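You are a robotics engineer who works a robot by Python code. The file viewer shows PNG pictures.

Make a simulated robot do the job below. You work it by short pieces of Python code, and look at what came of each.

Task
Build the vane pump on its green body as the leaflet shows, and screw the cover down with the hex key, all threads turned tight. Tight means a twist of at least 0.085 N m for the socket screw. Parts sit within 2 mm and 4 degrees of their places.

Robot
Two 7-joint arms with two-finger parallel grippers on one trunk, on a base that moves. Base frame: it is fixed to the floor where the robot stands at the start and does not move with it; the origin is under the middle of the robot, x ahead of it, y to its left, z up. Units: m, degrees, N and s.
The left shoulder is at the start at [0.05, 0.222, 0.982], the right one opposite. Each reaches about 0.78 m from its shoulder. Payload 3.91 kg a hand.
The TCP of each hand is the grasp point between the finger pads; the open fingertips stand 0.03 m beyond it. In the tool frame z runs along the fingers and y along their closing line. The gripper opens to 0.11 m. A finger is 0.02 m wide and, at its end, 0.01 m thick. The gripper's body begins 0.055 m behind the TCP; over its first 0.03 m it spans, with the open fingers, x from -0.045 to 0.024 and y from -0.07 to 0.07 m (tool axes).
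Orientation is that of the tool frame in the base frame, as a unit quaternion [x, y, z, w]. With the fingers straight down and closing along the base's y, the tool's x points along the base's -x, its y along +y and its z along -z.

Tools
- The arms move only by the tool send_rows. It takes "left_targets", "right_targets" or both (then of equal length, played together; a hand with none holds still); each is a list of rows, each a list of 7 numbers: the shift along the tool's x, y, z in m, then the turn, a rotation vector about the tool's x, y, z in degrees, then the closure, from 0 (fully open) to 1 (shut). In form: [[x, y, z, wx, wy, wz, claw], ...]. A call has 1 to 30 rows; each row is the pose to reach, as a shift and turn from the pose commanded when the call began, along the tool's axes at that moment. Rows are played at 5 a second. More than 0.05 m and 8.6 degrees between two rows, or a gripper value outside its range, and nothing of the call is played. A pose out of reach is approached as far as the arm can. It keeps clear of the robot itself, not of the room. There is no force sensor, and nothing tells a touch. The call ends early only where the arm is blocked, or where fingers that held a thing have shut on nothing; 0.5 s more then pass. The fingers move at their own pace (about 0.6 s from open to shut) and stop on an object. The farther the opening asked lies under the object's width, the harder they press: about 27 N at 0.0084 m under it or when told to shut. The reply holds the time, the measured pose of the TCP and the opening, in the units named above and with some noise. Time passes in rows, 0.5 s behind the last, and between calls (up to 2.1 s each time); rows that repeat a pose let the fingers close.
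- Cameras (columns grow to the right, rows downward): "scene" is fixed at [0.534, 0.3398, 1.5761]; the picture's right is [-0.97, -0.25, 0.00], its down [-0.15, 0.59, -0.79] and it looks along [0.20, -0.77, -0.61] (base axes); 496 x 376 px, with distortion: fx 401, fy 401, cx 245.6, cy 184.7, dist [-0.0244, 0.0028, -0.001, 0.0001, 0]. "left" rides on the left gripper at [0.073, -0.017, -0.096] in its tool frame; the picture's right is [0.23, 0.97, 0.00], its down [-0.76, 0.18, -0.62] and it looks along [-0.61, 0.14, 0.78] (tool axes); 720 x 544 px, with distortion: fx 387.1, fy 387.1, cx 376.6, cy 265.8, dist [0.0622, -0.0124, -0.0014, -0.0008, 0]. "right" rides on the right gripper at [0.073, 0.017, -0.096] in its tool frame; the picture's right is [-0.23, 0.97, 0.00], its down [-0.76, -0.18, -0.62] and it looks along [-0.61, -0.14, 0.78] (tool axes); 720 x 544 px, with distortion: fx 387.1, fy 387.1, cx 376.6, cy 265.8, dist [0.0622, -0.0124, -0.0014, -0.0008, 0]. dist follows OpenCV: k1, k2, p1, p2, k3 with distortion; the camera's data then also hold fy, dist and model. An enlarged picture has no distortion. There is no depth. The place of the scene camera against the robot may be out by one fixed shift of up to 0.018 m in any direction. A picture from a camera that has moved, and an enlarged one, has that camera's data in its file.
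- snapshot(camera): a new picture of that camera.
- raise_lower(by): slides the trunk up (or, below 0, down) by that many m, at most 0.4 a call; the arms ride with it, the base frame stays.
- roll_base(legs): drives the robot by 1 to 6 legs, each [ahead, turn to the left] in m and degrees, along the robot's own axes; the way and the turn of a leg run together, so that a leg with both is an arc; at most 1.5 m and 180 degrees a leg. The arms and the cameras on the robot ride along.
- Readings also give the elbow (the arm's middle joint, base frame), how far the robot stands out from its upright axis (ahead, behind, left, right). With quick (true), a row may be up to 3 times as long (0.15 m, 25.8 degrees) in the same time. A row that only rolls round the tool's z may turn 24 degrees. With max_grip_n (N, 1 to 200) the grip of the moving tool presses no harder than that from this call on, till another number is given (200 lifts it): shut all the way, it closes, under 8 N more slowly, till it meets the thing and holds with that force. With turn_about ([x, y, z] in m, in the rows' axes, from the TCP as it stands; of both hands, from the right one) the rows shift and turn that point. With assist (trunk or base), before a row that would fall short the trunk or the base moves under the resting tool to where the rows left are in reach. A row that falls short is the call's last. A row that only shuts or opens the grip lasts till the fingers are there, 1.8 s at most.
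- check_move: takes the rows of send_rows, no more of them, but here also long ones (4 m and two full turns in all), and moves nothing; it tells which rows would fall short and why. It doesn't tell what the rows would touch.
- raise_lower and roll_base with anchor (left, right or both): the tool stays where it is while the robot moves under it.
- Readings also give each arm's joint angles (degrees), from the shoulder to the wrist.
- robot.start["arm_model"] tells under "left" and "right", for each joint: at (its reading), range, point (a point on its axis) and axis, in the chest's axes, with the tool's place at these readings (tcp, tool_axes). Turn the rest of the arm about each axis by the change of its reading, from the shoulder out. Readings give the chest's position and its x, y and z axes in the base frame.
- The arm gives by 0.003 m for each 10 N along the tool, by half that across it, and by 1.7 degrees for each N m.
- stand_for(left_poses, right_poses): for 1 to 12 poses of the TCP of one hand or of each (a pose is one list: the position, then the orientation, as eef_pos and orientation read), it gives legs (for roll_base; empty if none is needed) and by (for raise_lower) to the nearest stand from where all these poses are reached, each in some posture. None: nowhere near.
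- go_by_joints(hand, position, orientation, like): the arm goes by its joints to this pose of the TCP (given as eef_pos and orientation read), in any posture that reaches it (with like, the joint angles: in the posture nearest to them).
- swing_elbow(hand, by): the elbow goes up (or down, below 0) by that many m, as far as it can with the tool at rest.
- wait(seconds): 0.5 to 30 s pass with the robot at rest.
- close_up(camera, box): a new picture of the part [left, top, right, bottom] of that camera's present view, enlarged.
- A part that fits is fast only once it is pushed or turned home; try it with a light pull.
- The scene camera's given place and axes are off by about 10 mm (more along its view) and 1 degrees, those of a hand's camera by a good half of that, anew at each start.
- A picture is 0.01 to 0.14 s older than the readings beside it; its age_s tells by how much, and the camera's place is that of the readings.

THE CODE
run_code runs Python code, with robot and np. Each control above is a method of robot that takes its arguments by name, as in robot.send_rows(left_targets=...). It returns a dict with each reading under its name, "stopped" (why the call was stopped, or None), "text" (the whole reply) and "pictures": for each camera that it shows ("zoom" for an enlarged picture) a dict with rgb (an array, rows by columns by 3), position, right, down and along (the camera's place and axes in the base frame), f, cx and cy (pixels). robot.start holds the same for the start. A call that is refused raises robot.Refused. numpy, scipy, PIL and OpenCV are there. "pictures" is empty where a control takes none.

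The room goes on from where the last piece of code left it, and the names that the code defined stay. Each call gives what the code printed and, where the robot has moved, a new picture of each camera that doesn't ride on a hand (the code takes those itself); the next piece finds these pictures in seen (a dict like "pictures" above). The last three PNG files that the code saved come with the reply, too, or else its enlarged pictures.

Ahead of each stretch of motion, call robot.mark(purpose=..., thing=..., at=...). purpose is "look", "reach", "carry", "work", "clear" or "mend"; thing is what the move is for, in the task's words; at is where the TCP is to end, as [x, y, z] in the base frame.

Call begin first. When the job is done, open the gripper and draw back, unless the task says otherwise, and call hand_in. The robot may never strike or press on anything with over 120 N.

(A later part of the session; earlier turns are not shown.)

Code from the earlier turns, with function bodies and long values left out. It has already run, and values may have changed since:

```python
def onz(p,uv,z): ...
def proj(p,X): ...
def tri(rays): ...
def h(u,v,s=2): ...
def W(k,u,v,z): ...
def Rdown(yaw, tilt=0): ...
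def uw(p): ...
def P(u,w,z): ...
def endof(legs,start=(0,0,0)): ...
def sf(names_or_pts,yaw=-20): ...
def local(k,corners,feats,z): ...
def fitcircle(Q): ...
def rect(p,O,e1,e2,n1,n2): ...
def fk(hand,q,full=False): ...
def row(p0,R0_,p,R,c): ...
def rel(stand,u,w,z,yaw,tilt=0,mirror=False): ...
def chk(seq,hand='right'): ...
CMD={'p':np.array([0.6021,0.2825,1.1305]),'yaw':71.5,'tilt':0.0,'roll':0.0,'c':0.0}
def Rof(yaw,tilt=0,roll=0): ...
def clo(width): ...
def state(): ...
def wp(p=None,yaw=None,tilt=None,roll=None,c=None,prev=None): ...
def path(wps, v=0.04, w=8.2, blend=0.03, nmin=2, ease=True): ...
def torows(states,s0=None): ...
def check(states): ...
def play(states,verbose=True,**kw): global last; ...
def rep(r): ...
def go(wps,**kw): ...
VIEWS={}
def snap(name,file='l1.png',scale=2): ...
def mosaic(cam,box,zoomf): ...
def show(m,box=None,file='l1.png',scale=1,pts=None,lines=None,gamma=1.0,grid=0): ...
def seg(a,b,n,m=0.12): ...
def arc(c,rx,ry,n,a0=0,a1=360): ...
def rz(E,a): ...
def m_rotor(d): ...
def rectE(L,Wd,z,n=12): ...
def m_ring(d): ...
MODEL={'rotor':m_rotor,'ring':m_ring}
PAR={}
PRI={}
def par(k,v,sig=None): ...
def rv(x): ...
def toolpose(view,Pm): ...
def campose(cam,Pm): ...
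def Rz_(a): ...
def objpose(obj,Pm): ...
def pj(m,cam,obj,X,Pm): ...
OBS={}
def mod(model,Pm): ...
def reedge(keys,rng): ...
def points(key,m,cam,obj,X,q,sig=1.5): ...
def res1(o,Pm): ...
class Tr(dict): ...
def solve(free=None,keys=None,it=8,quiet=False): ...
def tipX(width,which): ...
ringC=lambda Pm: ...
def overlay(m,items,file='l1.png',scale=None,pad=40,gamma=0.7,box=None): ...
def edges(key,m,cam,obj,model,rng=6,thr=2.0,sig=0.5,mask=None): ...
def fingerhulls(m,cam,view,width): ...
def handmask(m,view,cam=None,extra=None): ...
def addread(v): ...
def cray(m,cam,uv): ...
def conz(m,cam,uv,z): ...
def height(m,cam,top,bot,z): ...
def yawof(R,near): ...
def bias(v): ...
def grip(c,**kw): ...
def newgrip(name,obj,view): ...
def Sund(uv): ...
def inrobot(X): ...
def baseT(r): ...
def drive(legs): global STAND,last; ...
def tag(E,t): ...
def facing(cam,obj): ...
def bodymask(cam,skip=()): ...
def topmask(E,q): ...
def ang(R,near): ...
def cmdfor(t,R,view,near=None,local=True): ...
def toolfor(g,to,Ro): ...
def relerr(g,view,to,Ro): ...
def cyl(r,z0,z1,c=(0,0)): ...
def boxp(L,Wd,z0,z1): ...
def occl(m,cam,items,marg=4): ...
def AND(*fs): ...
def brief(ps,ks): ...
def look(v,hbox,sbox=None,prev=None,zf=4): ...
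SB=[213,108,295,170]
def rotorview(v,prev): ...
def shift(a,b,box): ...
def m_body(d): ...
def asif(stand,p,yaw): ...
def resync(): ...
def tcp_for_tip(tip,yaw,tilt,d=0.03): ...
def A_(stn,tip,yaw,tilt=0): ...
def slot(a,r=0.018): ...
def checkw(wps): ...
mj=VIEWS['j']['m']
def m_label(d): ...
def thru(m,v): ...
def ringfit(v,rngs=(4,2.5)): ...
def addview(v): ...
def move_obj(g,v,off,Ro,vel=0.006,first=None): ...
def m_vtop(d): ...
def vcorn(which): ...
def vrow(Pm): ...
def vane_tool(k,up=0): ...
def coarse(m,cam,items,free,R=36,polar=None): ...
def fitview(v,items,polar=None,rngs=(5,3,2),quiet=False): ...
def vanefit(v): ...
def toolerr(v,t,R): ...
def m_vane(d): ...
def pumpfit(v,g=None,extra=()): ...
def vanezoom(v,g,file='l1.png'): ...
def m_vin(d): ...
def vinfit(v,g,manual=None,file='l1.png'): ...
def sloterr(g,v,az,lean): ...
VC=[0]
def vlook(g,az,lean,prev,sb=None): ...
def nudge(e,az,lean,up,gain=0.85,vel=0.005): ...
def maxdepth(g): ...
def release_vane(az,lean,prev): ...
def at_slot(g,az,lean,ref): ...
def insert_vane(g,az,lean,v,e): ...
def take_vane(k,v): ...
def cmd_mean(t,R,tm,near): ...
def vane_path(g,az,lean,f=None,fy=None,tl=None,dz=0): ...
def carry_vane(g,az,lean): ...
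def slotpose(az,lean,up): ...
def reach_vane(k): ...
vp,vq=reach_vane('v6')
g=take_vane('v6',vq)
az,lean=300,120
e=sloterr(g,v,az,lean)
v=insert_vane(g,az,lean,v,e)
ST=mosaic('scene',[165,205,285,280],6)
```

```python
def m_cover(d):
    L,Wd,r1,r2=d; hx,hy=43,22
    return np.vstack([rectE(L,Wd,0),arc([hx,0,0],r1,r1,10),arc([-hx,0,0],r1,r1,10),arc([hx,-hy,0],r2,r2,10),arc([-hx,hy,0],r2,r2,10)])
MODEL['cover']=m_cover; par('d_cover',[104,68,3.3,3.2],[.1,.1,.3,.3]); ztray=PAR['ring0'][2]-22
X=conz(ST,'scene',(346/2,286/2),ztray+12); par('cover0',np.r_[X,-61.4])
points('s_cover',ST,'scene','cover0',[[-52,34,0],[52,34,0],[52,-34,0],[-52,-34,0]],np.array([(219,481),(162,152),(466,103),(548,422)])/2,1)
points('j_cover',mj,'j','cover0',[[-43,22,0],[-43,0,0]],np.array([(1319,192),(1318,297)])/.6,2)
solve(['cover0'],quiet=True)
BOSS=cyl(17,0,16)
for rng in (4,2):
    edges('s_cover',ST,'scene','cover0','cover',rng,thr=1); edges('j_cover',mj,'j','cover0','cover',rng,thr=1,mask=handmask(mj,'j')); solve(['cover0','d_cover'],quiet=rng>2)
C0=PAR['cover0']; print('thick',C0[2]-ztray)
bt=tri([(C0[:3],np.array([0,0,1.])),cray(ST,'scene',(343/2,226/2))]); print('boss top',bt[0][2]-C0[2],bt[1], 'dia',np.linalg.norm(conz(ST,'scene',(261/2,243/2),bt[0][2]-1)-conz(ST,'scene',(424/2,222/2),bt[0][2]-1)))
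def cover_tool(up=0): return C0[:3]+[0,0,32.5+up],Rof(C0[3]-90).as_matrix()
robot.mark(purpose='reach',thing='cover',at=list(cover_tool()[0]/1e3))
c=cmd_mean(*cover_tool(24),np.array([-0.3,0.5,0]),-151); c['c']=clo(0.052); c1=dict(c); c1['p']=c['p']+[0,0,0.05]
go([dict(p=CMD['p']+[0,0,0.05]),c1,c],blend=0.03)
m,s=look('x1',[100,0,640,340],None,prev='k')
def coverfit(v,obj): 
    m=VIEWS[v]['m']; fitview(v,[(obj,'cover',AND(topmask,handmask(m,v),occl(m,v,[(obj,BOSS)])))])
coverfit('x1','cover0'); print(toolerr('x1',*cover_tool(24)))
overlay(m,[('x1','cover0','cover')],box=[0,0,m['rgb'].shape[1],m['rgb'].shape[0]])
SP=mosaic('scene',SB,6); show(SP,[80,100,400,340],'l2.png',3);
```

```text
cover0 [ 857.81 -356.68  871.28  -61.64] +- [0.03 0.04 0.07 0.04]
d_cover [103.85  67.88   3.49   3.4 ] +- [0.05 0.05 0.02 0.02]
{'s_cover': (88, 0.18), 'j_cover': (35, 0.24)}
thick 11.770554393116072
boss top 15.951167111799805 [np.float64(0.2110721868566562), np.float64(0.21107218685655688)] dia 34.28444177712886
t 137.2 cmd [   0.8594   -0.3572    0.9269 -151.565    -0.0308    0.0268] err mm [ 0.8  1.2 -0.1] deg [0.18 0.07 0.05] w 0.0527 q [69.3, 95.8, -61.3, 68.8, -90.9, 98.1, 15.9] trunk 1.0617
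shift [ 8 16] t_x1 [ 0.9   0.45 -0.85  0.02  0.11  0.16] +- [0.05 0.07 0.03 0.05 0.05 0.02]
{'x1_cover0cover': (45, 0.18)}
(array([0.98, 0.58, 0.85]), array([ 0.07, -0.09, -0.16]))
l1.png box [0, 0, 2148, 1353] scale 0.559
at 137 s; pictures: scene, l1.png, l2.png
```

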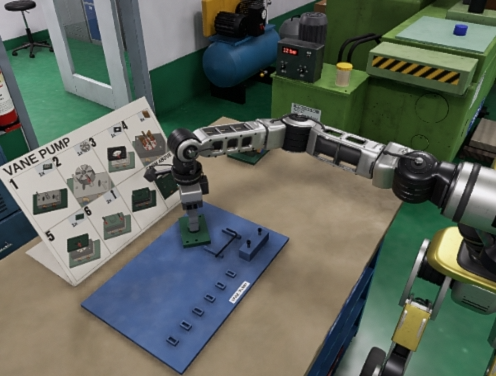

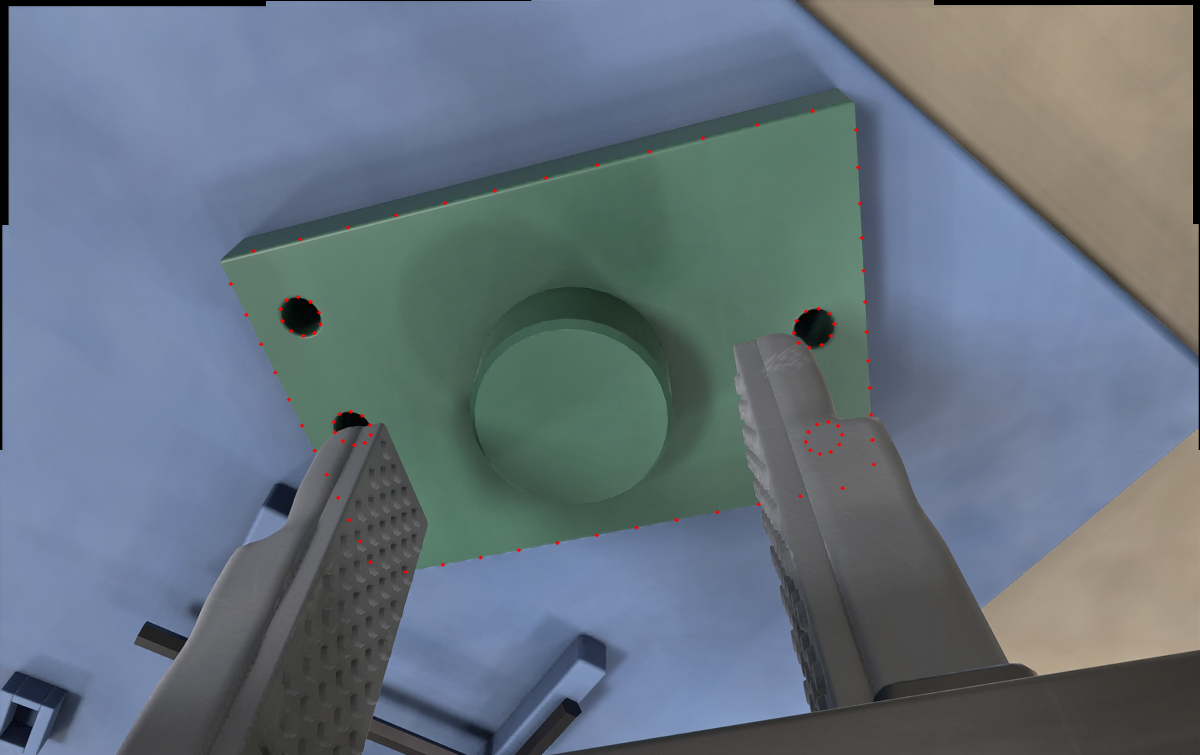

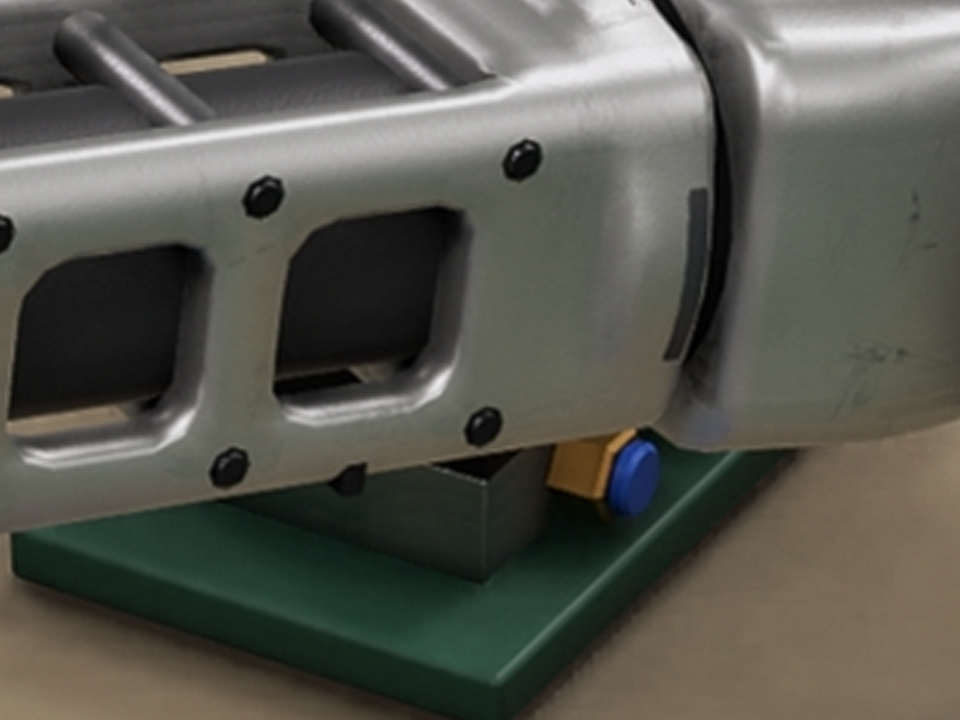

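```python
MODEL['boss']=lambda d:arc([0,0,d[1]],d[0],d[0],30); par('d_boss',[16,16.2],[.5,.5])
for rng in (6,3): edges('x1_boss',m,'x1','cover0','boss',rng,thr=1); solve(['d_boss'],quiet=rng>3)
go([cmd_mean(*cover_tool(),np.array([0.4,0.5,-0.5]),-151)],v=0.014)
m,s=look('x2',[100,0,640,340],None,prev='x1'); coverfit('x2','cover0'); e,er=toolerr('x2',*cover_tool()); print(e,er); assert np.abs(e).max()<2
edges('x2_boss',m,'x2','cover0','boss',3,thr=1)
newgrip('g_cover','cover0','x2'); PAR['g_cover'][1]=-0.08
grip(1.0); B=PAR['body']
robot.mark(purpose='carry',thing='cover',at=list(B[:3]/1e3+[0,0,0.066]))
TMEAN=np.array([-0.1,1.5,-1.0])
c=cmd_mean(*toolfor('g_cover',B[:3]+[0,0,48],Rz_(B[3])),TMEAN,-196); c1=dict(c); c1['p']=c['p']+[0,0,0.02]
go([dict(p=CMD['p']+[0,0,0.08]),c1,c],blend=0.04)
m,s=look('x3',[100,0,640,340],SB,prev='w2')
overlay(m,[('x3',('g_cover','x3'),'cover'),('x3',('g_cover','x3'),'boss'),('x3','body','label'),('x3','ring1',rectE(104,68,0))],box=[0,0,m['rgb'].shape[1],m['rgb'].shape[0]])
overlay(s,[('scene',('g_cover','x3'),'cover'),('scene','ring1',rectE(104,68,0))],'l2.png')
```

```text
d_boss [16.   16.21] +- [0.01 0.03]
{'x1_boss': (30, 0.29)}
t 138.3 cmd [   0.8587   -0.3572    0.9034 -151.565    -0.0308    0.0268] err mm [0.1 1.3 1.1] deg [0.18 0.07 0.05] w 0.0527 q [67.1, 96.6, -64.6, 70.1, -88.4, 93.2, 16.5] trunk 1.0617
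shift [ 11 -12] t_x2 [ 0.33  1.19  0.43 -0.06  0.25 -0.04] +- [0.03 0.04 0.03 0.05 0.04 0.02]
{'x2_cover0cover': (45, 0.59)}
[ 0.14 -0.68 -0.93] [ 0.07 -0.25  0.04]
t 139.3 cmd [   0.8587   -0.3572    0.9034 -151.565    -0.0308    0.0268] err mm [-0.   1.5  1. ] deg [0.18 0.07 0.05] w 0.0336 q [67.1, 96.6, -64.6, 70.2, -88.4, 93.2, 16.6] trunk 1.0617
t 142.8 cmd [   0.8116   -0.7917    0.967  -196.4599    0.2443    0.1058] err mm [-1.   0.7  0.2] deg [-0.15 -0.09  0.02] w 0.0336 q [72.4, 123.4, -74.1, 25.9, -86.7, 99.3, -8.6] trunk 1.0616
l1.png box [0, 0, 2148, 1353] scale 0.559
l2.png box [98, 34, 370, 263] scale 4
at 143 s; pictures: scene, l1.png, l2.png
```

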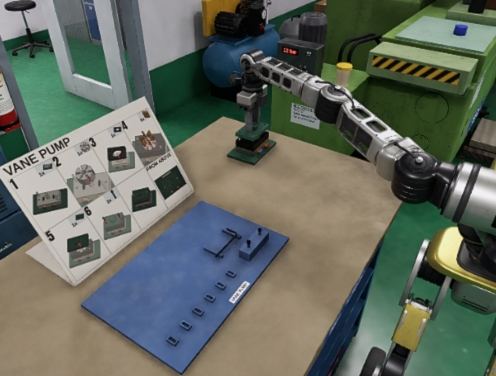

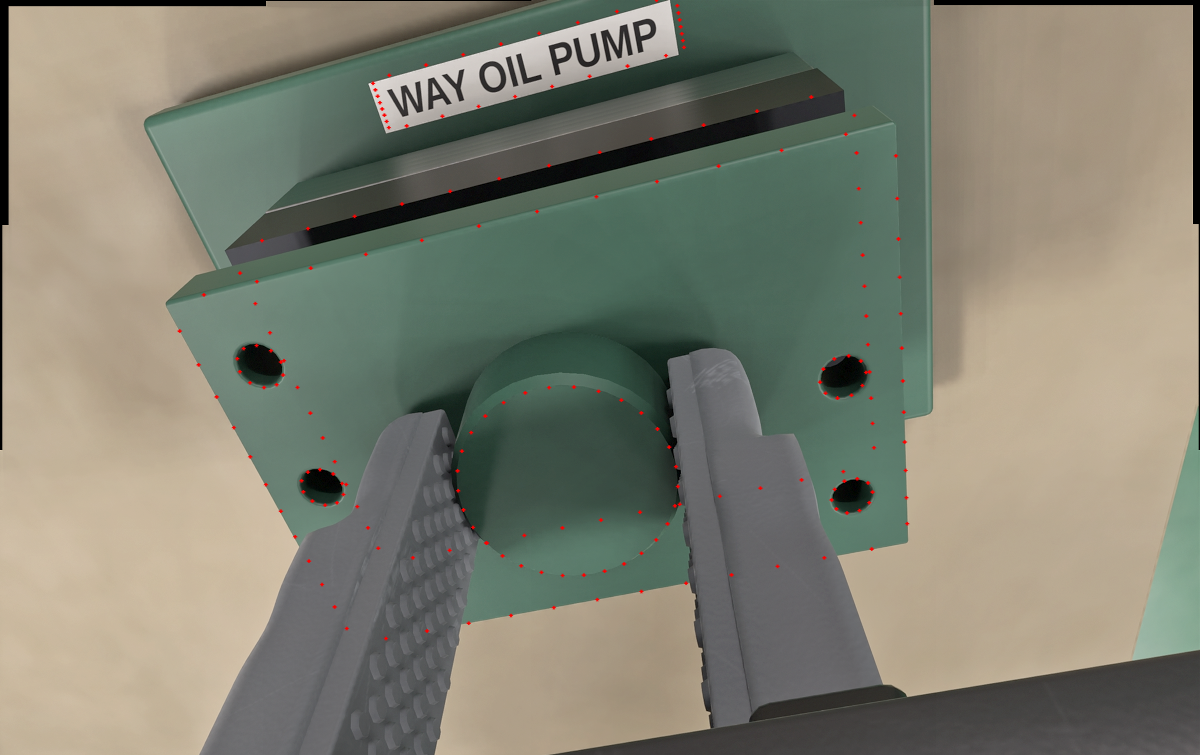

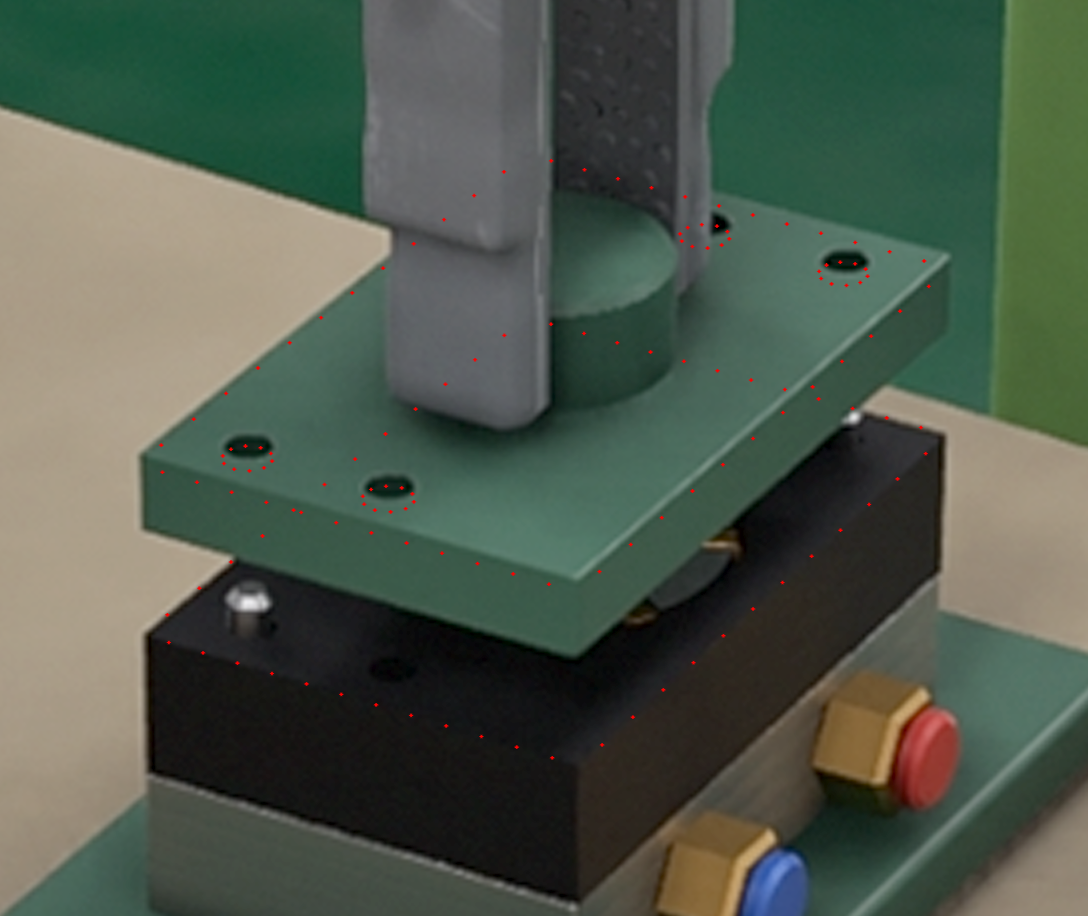

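```python
MODEL['ringside']=lambda d:np.vstack([seg([52,34,0],[-52,34,0],14,.04),seg([52,34,0],[52,34,-22],6),seg([-52,34,0],[-52,34,-22],6),seg([52,34,0],[52,28,0],3),seg([-52,34,0],[-52,28,0],3)])
PRI['g_cover']=(PAR['g_cover'].copy(),np.array([1,.5,1,.5,2,1]))
def heldcoverfit(v):
    m,s=VIEWS[v]['m'],VIEWS[v]['s']; go_=('g_cover',v)
    base=AND(topmask,handmask(m,v),occl(m,v,[(go_,boxp(104,68,0,-12))]))
    fitview(v,[('ring1','ringside',base),('body','label',base)],quiet=True)
    for rng in (5,3,2):
        edges(v+'_cover',m,v,go_,'cover',rng,thr=1,mask=AND(handmask(m,v),occl(m,v,[(go_,BOSS)])),sig=1)
        edges(v+'_boss',m,v,go_,'boss',rng,thr=1,mask=handmask(m,v))
        edges(v+'_scover',s,'scene',go_,'cover',min(rng,3),thr=1,mask=AND(handmask(s,v,'scene'),occl(s,'scene',[(go_,BOSS)],2)),sig=.4)
        ks=[k for k in OBS if k.split('_')[0]==v]; solve(['t_'+v,'g_cover'],ks,quiet=True)
    brief(['t_'+v,'g_cover'],ks); B=PAR['body']; e=relerr('g_cover',v,B[:3],Rz_(B[3])); print(e)
    overlay(s,[('scene',go_,'cover')],'l2.png',scale=3,box=[80,30,400,340]); return e
e,er=heldcoverfit('x3')
```

```text
t_x3 [ 0.04  0.4  -0.09 -0.05  0.04  0.07] +- [0.03 0.05 0.04 0.03 0.02 0.02]
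g_cover [ 0.11 -0.04 33.19  0.01 -0.18  0.14] +- [0.02 0.01 0.03 0.04 0.05 0.03]
{'x3_read': (12, 0.15), 'x3_ring1ringside': (28, 0.1), 'x3_bodylabel': (29, 0.06), 'x3_cover': (61, 0.39), 'x3_boss': (20, 0.36), 'x3_scover': (66, 0.32)}
(array([ 0.33, -1.23, 49.15]), array([ 0.01,  0.2 , -0.07]))
l2.png box [80, 30, 400, 340] scale 3
at 143 s; pictures: l2.png
```

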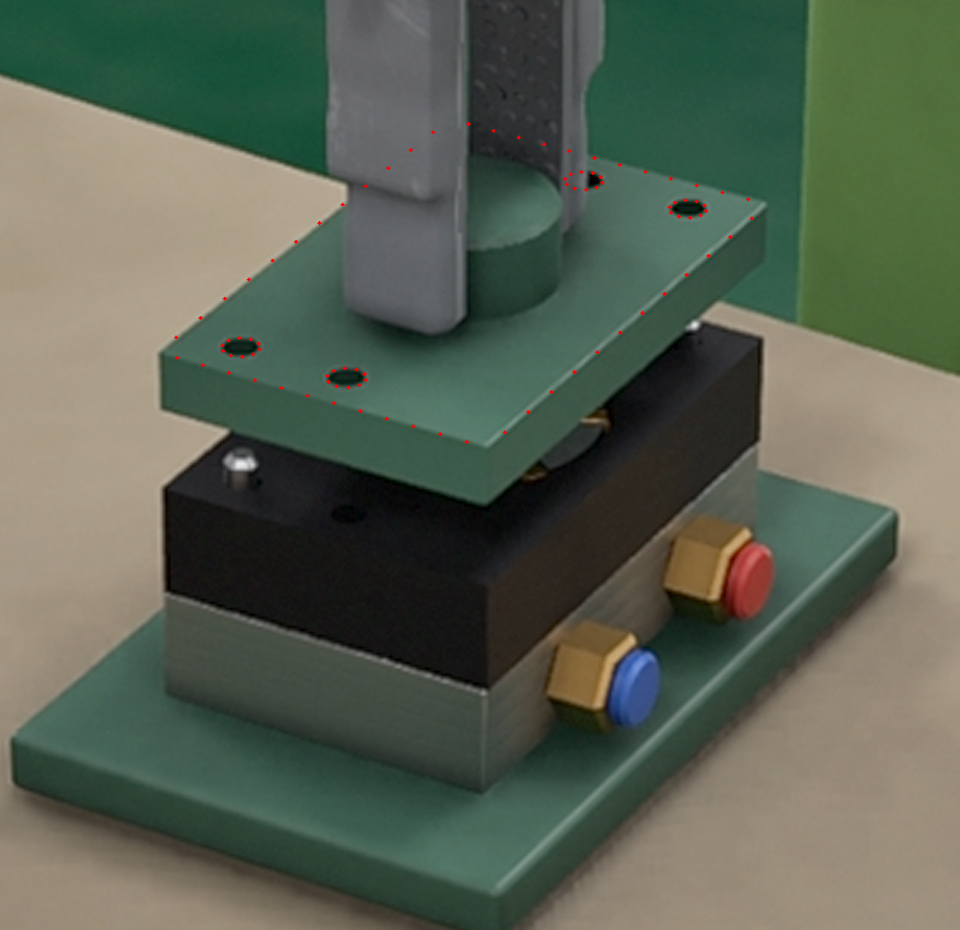

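```python
go([dict(p=CMD['p']+np.array([-0.25,0.75,44.8-e[2]])/1e3)],v=0.005)
look('x4',[100,0,640,340],SB,prev='x3'); e,er=heldcoverfit('x4')
if np.linalg.norm(e[:2])<0.65:
    d=np.array([-0.8*e[0],-0.8*e[1],32.2-e[2]])/1e3
    go([dict(p=CMD['p']+[d[0],d[1],-0.002]),dict(p=CMD['p']+d)],v=0.005,blend=0.0005)
    look('x5',[100,0,640,340],SB,prev='x4'); PAR['t_x5'][2]+=1.5; e,er=heldcoverfit('x5')
    show(VIEWS['x5']['m'],None,'l1.png',.55);
```

```text
t 143.7 cmd [   0.8113   -0.7909    0.9627 -196.4599    0.2443    0.1058] err mm [-1.   0.3  0.1] deg [-0.15 -0.09  0.02] w 0.0336 q [73.7, 124.1, -75.2, 27.8, -86.8, 98.8, -7.6] trunk 1.0616
t_x4 [ 0.27  0.65 -1.07 -0.06  0.05  0.1 ] +- [0.03 0.05 0.04 0.03 0.02 0.02]
g_cover [ 0.11 -0.03 33.19  0.02 -0.16  0.14] +- [0.02 0.01 0.03 0.04 0.05 0.03]
{'x4_read': (12, 0.07), 'x4_ring1ringside': (28, 0.08), 'x4_bodylabel': (29, 0.06), 'x4_cover': (62, 0.39), 'x4_boss': (20, 0.33), 'x4_scover': (66, 0.32)}
(array([ 0.3 , -0.25, 43.82]), array([ 0.01,  0.19, -0.03]))
l2.png box [80, 30, 400, 340] scale 3
t 144.9 cmd [   0.8111   -0.7907    0.9511 -196.4599    0.2443    0.1058] err mm [-1.2  0.8  0.8] deg [-0.15 -0.09  0.02] w 0.0336 q [75.8, 124.5, -76.9, 29.4, -87.2, 97.8, -6.8] trunk 1.0617
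t_x5 [ 0.54  0.69  0.59 -0.06  0.03  0.07] +- [0.04 0.05 0.05 0.04 0.03 0.02]
g_cover [ 0.12 -0.04 33.2   0.02 -0.15  0.14] +- [0.02 0.01 0.03 0.04 0.05 0.03]
{'x5_read': (12, 0.11), 'x5_ring1ringside': (11, 0.19), 'x5_bodylabel': (30, 0.06), 'x5_cover': (62, 0.41), 'x5_boss': (20, 0.35), 'x5_scover': (66, 0.32)}
(array([ 0.34, -0.02, 33.85]), array([ 0.01,  0.17, -0.07]))
l2.png box [80, 30, 400, 340] scale 3
at 145 s; pictures: scene, l2.png, l1.png
```

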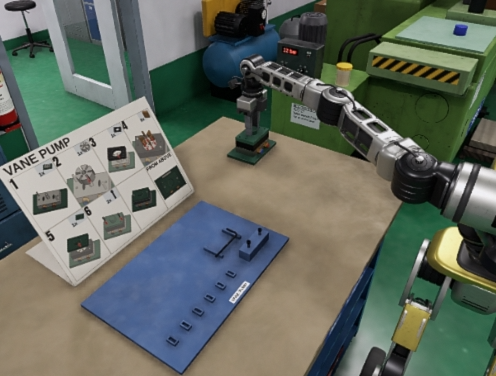

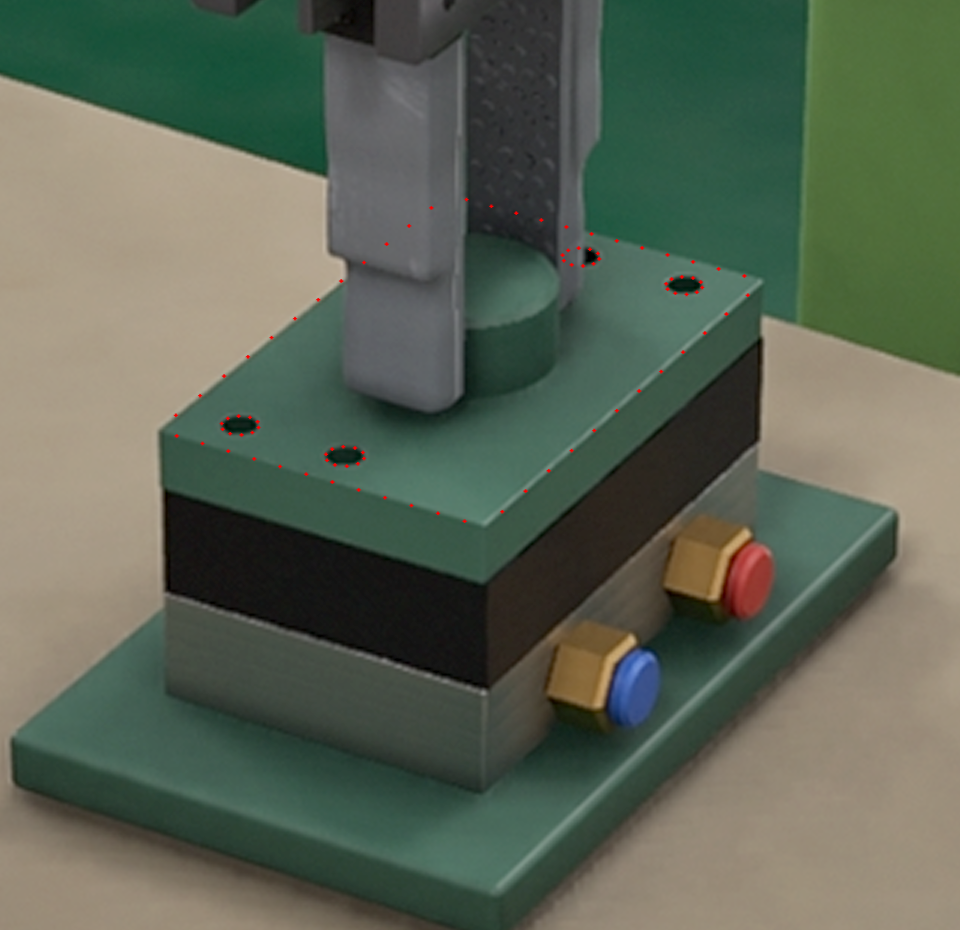

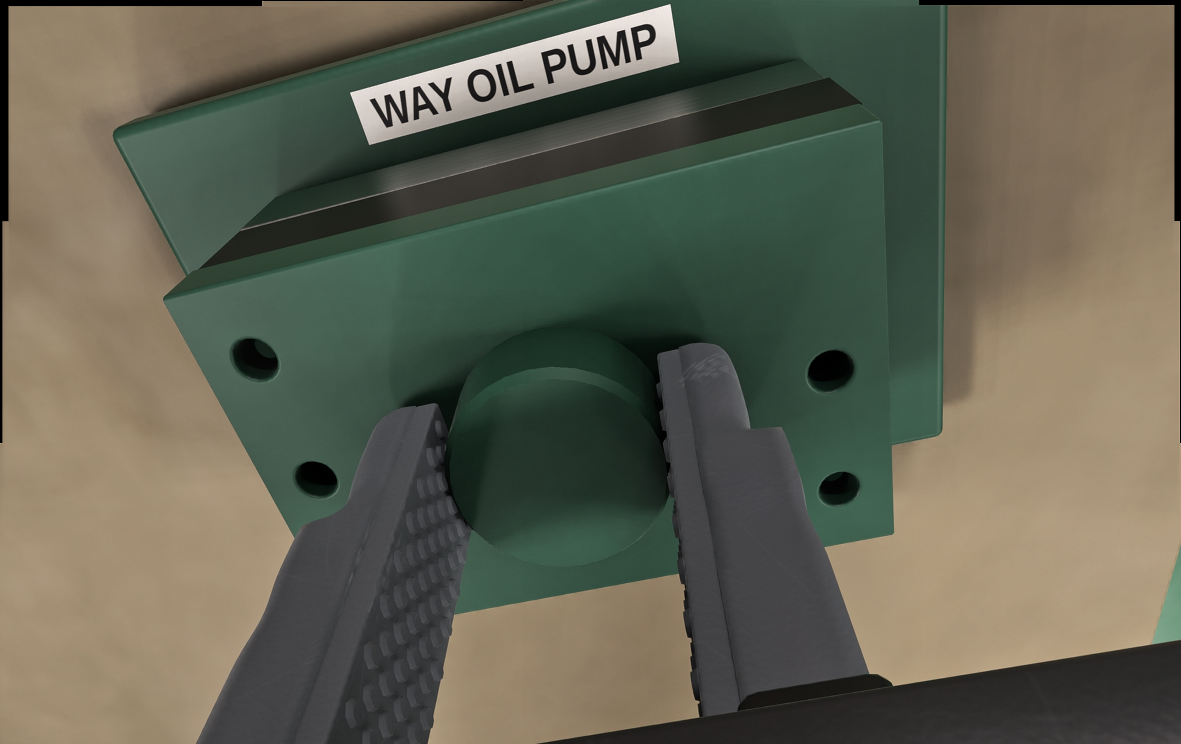

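```python
t_,R_=objpose(('g_cover','x5'),PAR); par('cover1',np.r_[t_,np.degrees(np.arctan2(R_[1,0],R_[0,0]))]); print(PAR['cover1'])
OBS['cover1_on']=dict(kind='f',f=lambda Pm:Pm['cover1']-Pm['body']-[0,0,33.8,0],sig=np.array([.25,.25,.1,.2]))
f2=lambda *a:np.array(a)/2
hb=np.mean([-height(ST,'scene',f2(*b),f2(*t),ztray) for t,b in [((885,532),(886,621)),((1014,590),(1012,680)),((1243,323),(1239,412))]]); print('block h',hb)
print([uw(conz(ST,'scene',f2(*t),ztray+hb)) for t in [(885,532),(1014,590),(1243,323)]])
for hole,top in [((1133,351),(1134,283)),((1002,499),(1002,429))]:
    X=conz(ST,'scene',f2(*hole),ztray+hb); print('hole',X,uw(X),'top over block',-height(ST,'scene',f2(*hole),f2(*top),ztray+hb))
hr=-height(ST,'scene',f2(684,641),f2(684,611),ztray); print('rest h',hr)
K=[conz(ST,'scene',f2(*t),ztray+hr+2.5) for t in [(607,613),(868,338),(738,284),(745,464)]]; print(K,np.linalg.norm(K[0]-K[1]),np.linalg.norm(K[2]-K[1]),[uw(k) for k in K])
print('rests',[uw(conz(ST,'scene',f2(*t),ztray+hr)) for t in [(463,503),(484,483),(703,590),(684,611),(681,290),(913,367),(896,385)]])
show(VIEWS['q']['m'],[820,0,1300,220],'l1.png',2,gamma=.5); show(VIEWS['p']['m'],[1500,450,1795,750],'l2.png',2.5,gamma=.5)
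show(VIEWS['x1']['m'],[200,1080,1150,1353],'l3.png',1.4,gamma=.5);
```

```text
[ 809.7337 -789.8933  919.6256 -106.5595]
block h 25.287409207797282
[array([783.547, -35.288, 884.796]), array([753.955, -36.623, 884.796]), array([ 756.535, -125.386,  884.796])]
hole [ 688.2101 -362.9326  884.7965] [ 770.836 -105.663  884.796] top over block 18.874391869245073
hole [ 704.1082 -315.4896  884.7965] [769.549 -55.644 884.796] top over block 19.239269412679732
rest h 8.517675961113127
[array([ 775.3808, -279.9624,  870.5268]), array([ 746.0541, -367.8949,  870.5268]), array([ 777.2312, -377.1594,  870.5268]), array([ 760.6356, -326.0276,  870.5268])] 92.69405761655231 32.52451166137667 [array([824.372,   2.117, 870.527]), array([826.889, -90.543, 870.527]), array([859.355, -88.585, 870.527]), array([826.272, -46.213, 870.527])]
rests [array([868.572,  -7.218, 868.027]), array([868.608, -14.019, 868.027]), array([813.919, -15.28 , 868.027]), array([813.642,  -8.648, 868.027]), array([869.976, -82.393, 868.027]), array([815.595, -90.801, 868.027]), array([815.462, -84.4  , 868.027])]
at 145 s; pictures: l1.png, l2.png, l3.png
```

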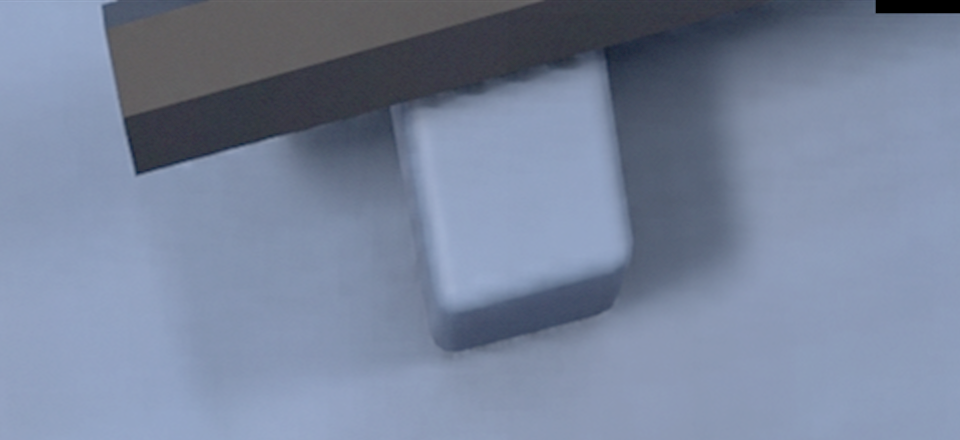

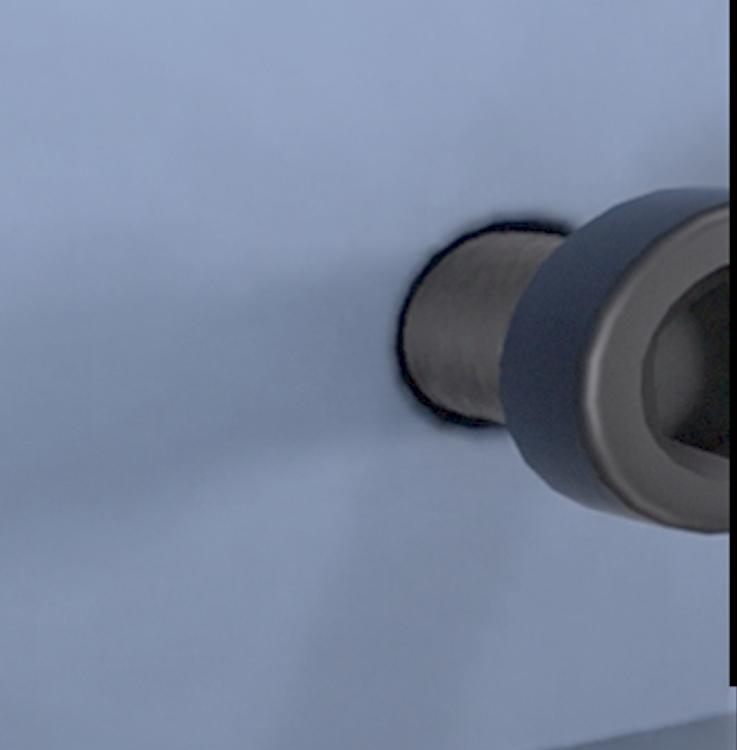

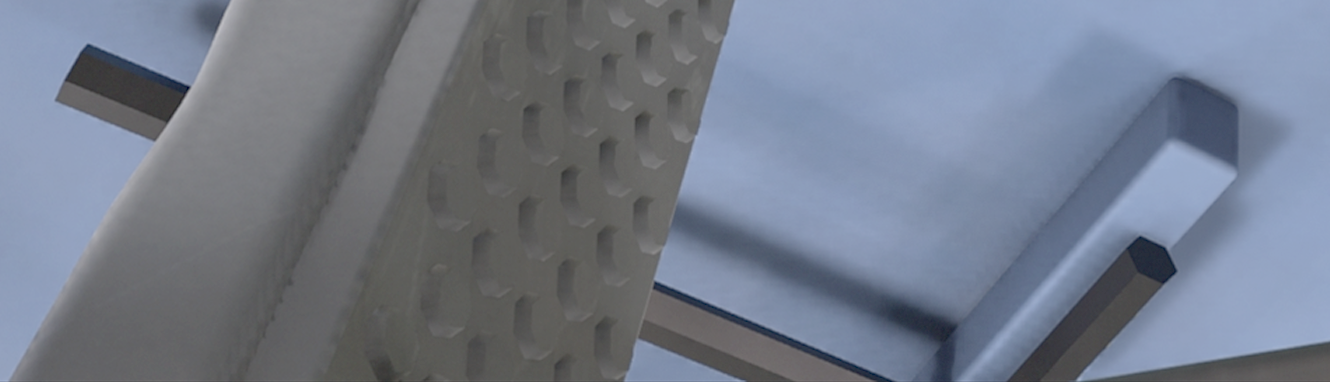

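```python
HOLE={'near':PAR['body'][:3]+Rz_(PAR['body'][3])@[-43,0,34],'far':PAR['body'][:3]+Rz_(PAR['body'][3])@[43,0,34]}
SB1=np.array([688.2,-362.9,903.8]);SB2=np.array([704.1,-315.5,903.8])
kmid=(K[0]*0.42+K[1]*0.58)/1e3
for wst,up in [(-0.46,0.08),(-0.49,0.08),(-0.49,0.12)]:
    stn=(0.267,wst,90); dz=np.array([0,0,-up])
    print(wst,up,checkw([A_(stn,SB1/1e3+dz,-198),A_(stn,HOLE['far']/1e3+dz+[0,0,0.07],-150),A_(stn,HOLE['far']/1e3+dz+[0,0,0.005],-280),A_(stn,SB2/1e3+dz,-198),A_(stn,HOLE['near']/1e3+dz+[0,0,0.05],-150),
       A_(stn,kmid+dz,-108.5,-45),A_(stn,SB2/1e3+dz+[0,0,0.04],-108.5,45),A_(stn,SB2/1e3+dz,-108.5,45),A_(stn,SB2/1e3+dz,-198.5,0),A_(stn,HOLE['far']/1e3+dz+[0,0,0.05],-50),A_(stn,HOLE['far']/1e3+dz+[0,0,0.04],-360)]))
```

```text
-0.46 0.08 ('right hand would fall short: row 15, 16 (row 15: joint 3, 6 at its end (1 is at the shoulder); short by 0.009 m and 2.0 degrees; another posture of the arm reaches the last pose; with assist the robot looks for a place from which the rows are in reach)', 2)
-0.49 0.08 ('right hand would fall short: row 14, 15, 16, 17 (row 14: joint 6 at its end (1 is at the shoulder); short by 0.012 m and 11.0 degrees; another posture of the arm reaches the last pose; with assist the robot looks for a place from which the rows are in reach)', 2)
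-0.49 0.12 ('right hand would fall short: row 14, 15, 16, 17 (row 14: the arm is stretched; short by 0.012 m and 12.0 degrees; another posture of the arm reaches the last pose; with assist the robot looks for a place from which the rows are in reach)', 2)
at 145 s; pictures: scene
```

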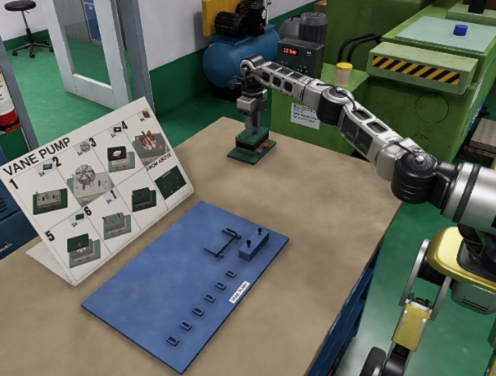

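```python
for wst,up in [(-0.45,0.08),(-0.48,0.08)]:
  for yb in (-70,-45,-18.5):
    stn=(0.267,wst,90); dz=np.array([0,0,-up])
    print(wst,up,yb,checkw([A_(stn,SB1/1e3+dz,-198),A_(stn,HOLE['far']/1e3+dz+[0,0,0.07],-150),A_(stn,SB2/1e3+dz,-198),A_(stn,HOLE['near']/1e3+dz+[0,0,0.05],-150),
       A_(stn,kmid+dz,-108.5,-45),A_(stn,SB1/1e3+dz+[0,0,0.04],yb,45),A_(stn,SB1/1e3+dz,yb,45),A_(stn,SB1/1e3+dz,yb-90,0),A_(stn,HOLE['far']/1e3+dz+[0,0,0.05],-50),A_(stn,HOLE['far']/1e3+dz+[0,0,0.04],-360)]))
```

```text
-0.45 0.08 -70 ('every row is in reach', 2)
-0.45 0.08 -45 ('every row is in reach', 2)
-0.45 0.08 -18.5 ('every row is in reach', 2)
-0.48 0.08 -70 ('every row is in reach', 2)
-0.48 0.08 -45 ('every row is in reach', 2)
-0.48 0.08 -18.5 ('every row is in reach', 2)
at 145 s; pictures: scene
```

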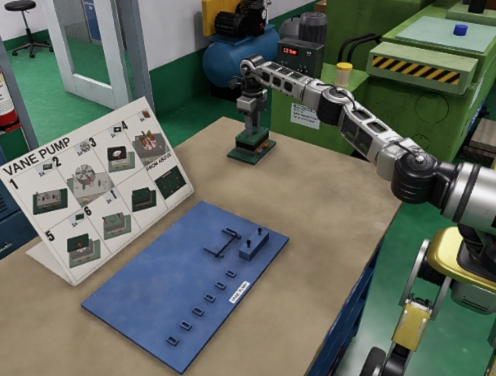

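```python
robot.mark(purpose='clear',thing='cover',at=list(CMD['p']+[0,0,0.08]))
grip(clo(0.048))
r=robot.raise_lower(by=0.08); last=r; CMD['p']=CMD['p']+[0,0,0.08]; rep(r)
m,s=look('x6',[150,0,600,320],SB,prev='x4')
robot.mark(purpose='reach',thing='socket screw',at=list(SB1/1e3+[0,0,0.024]))
r=drive([[-0.135,-1.0]])
PRI['b_5']=(PRI['b_5'][0],np.array([4,4,1.5,.08,.08,.3]))
m,s=look('x7',[0,0,600,340],None,prev='x4')
overlay(m,[('x7','cover1','cover'),('x7','body','label')],box=[0,0,m['rgb'].shape[1],m['rgb'].shape[0]])
overlay(VIEWS['x6']['m'],[('x6','cover1','cover'),('x6','body','label')],'l2.png')
```

```text
t 145.5 cmd [   0.8111   -0.7907    0.9511 -196.4599    0.2443    0.1058] err mm [-0.7  0.8 -1. ] deg [-0.17 -0.2   0.02] w 0.0484 q [76.1, 124.7, -77.1, 29.7, -87.2, 97.6, -6.7] trunk 1.0616
t 147.1 cmd [   0.8111   -0.7907    1.0311 -196.4599    0.2443    0.1058] err mm [-0.8  1.5 -1.1] deg [-0.15 -0.09  0.02] w 0.0484 q [77.1, 124.8, -76.6, 30.2, -88.6, 97.8, -6.4] trunk 1.1423
stopped None base [ 0.272 -0.472  0.   ] 89.8 shoulder [ 0.494 -0.423  0.   ]
t 148.7 cmd [   0.7609   -0.9353    1.0311 -197.6599    0.2443    0.1058] err mm [-1.8  6.3  0.9] deg [-0.04 -0.11  0.17] w 0.0484 q [77.0, 124.8, -76.5, 30.1, -88.5, 97.9, -6.4] trunk 1.1425
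l1.png box [0, 0, 2360, 1360] scale 0.508
l2.png box [330, 0, 1312, 822] scale 1.217
at 149 s; pictures: scene, l1.png, l2.png
```

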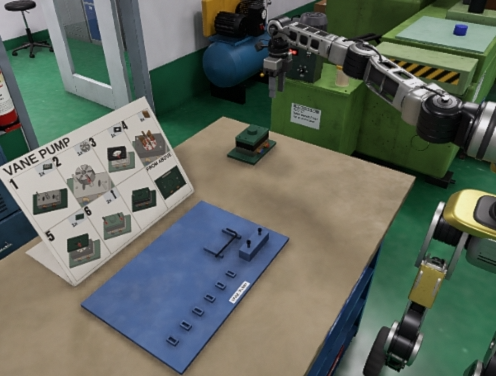

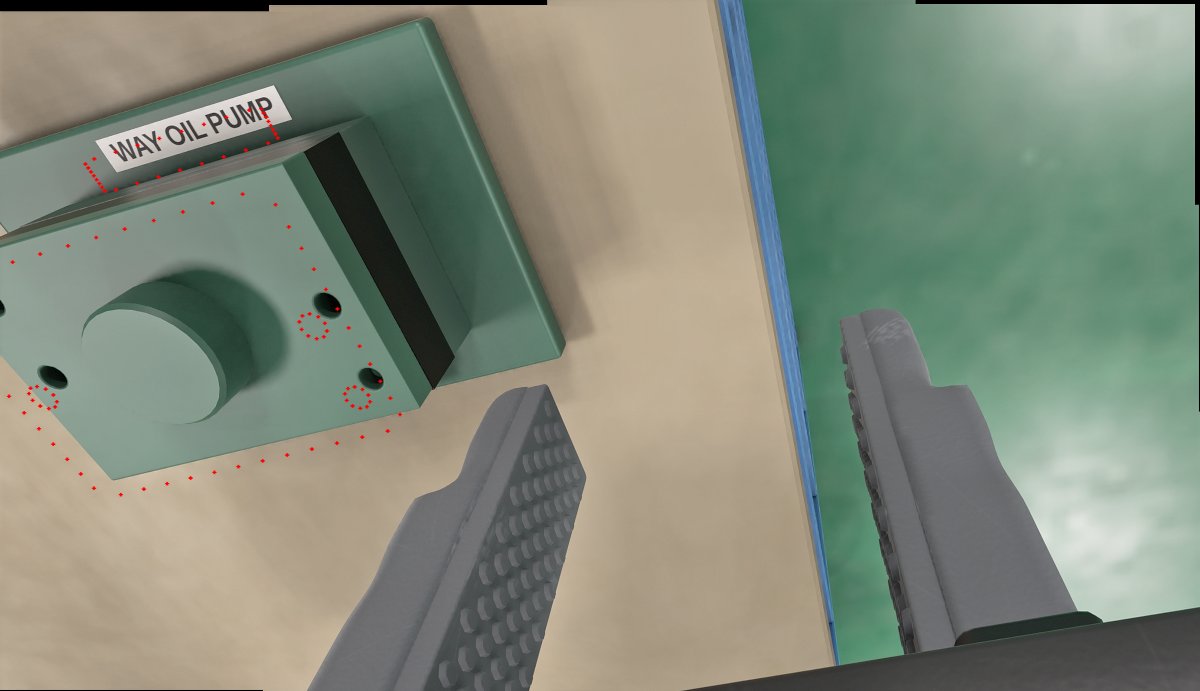

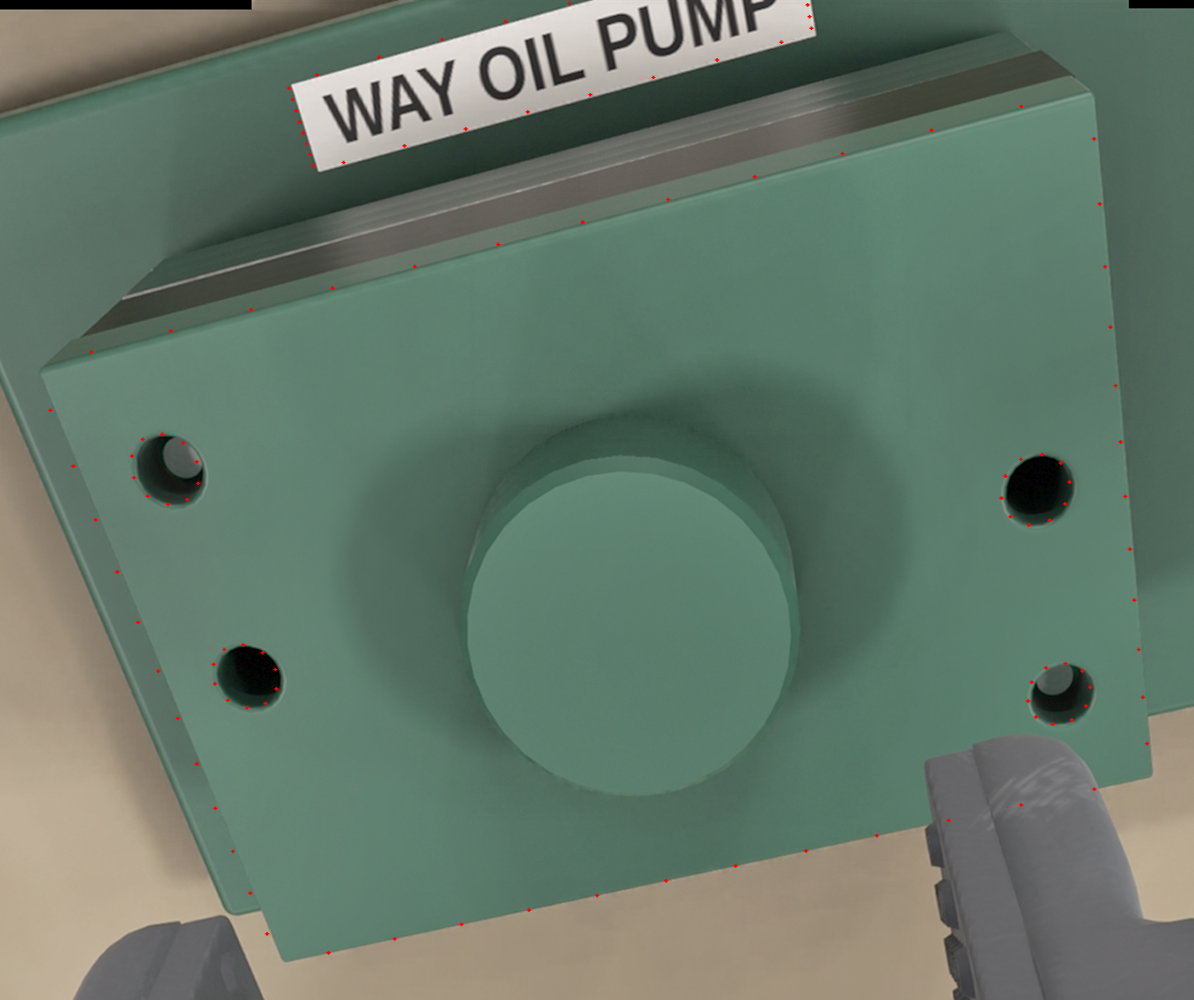

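```python
def topfit(v,extra=(),quiet=False):
    m=VIEWS[v]['m']; base=AND(topmask,handmask(m,v),occl(m,v,list(extra)))
    fitview(v,[('cover1','cover',AND(base,occl(m,v,[('cover1',BOSS)]))),('cover1','boss',base),('body','label',AND(base,occl(m,v,[('body',boxp(104,68,34,-22)),('cover1',BOSS)])))],quiet=quiet)
topfit('x6')
s=VIEWS['x6']['s']; edges('x6_scover',s,'scene','cover1','cover',2,thr=1,mask=occl(s,'scene',[('cover1',BOSS)],2),sig=.4)
solve(['t_x6','cover1'],[k for k in OBS if k.startswith('x6_')]+['cover1_on'],quiet=True); print(PAR['cover1'])
m=VIEWS['x7']['m']
points('tmp',m,'x7','cover1',[[43,0,0],[43,-22,0],[-43,0,0]],np.array([(327,305),(371,378),(53,377)])/.508,3); solve(['b_5'],['tmp','x7_read'],quiet=True); del OBS['tmp']; print(PAR['b_5'])
topfit('x7')
def screw_tool(S,yaw,up=0): return S+[0,0,24+up],Rof(yaw).as_matrix()
TMEAN_T=np.array([-0.3,0.9,0.0])
c=cmd_mean(*screw_tool(SB1,-165,18),TMEAN_T,-165); c['c']=clo(0.024); c1=dict(c); c1['p']=c['p']+[0,0,0.05]
go([c1,c],blend=0.03)
m,s=look('y1',[150,0,600,320],[215,205,297,267],prev='w26')
show(m,None,'l1.png',.7,gamma=.6,pts=pj(m,'y1',None,np.array([SB1,SB2]+K),PAR))
VIEWS['y1']['zv']=z=robot.close_up(camera='right',box=[300,130,420,220])['pictures']['zoom']; show(z,None,'l2.png',1.5,gamma=.5);
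```

```text
shift [3 1] t_x6 [ 0.68  1.   -0.71 -0.1   0.05  0.11] +- [0.04 0.05 0.04 0.02 0.02 0.02]
{'x6_cover1cover': (84, 0.43), 'x6_cover1boss': (30, 0.3), 'x6_bodylabel': (19, 0.2)}
[ 809.5771 -789.9721  919.4824 -106.5264]
[-2.7964  6.6387  1.8623  0.0075 -0.0445  0.1419]
shift [ 0 -1] t_x7 [-0.13  0.53 -0.89 -0.06 -0.12  0.16] +- [0.07 0.05 0.08 0.02 0.02 0.02]
{'x7_cover1cover': (67, 0.39), 'x7_cover1boss': (28, 0.23), 'x7_bodylabel': (32, 0.15)}
t 152.7 cmd [   0.6926   -0.3703    0.9439 -165.1419    0.0449    0.0042] err mm [-4.8  8.2  1.1] deg [-0.22 -0.07  0.2 ] w 0.025 q [72.4, 87.5, -73.2, 95.5, -90.9, 89.5, 62.8] trunk 1.1423
at 153 s; pictures: scene, l1.png, l2.png
```

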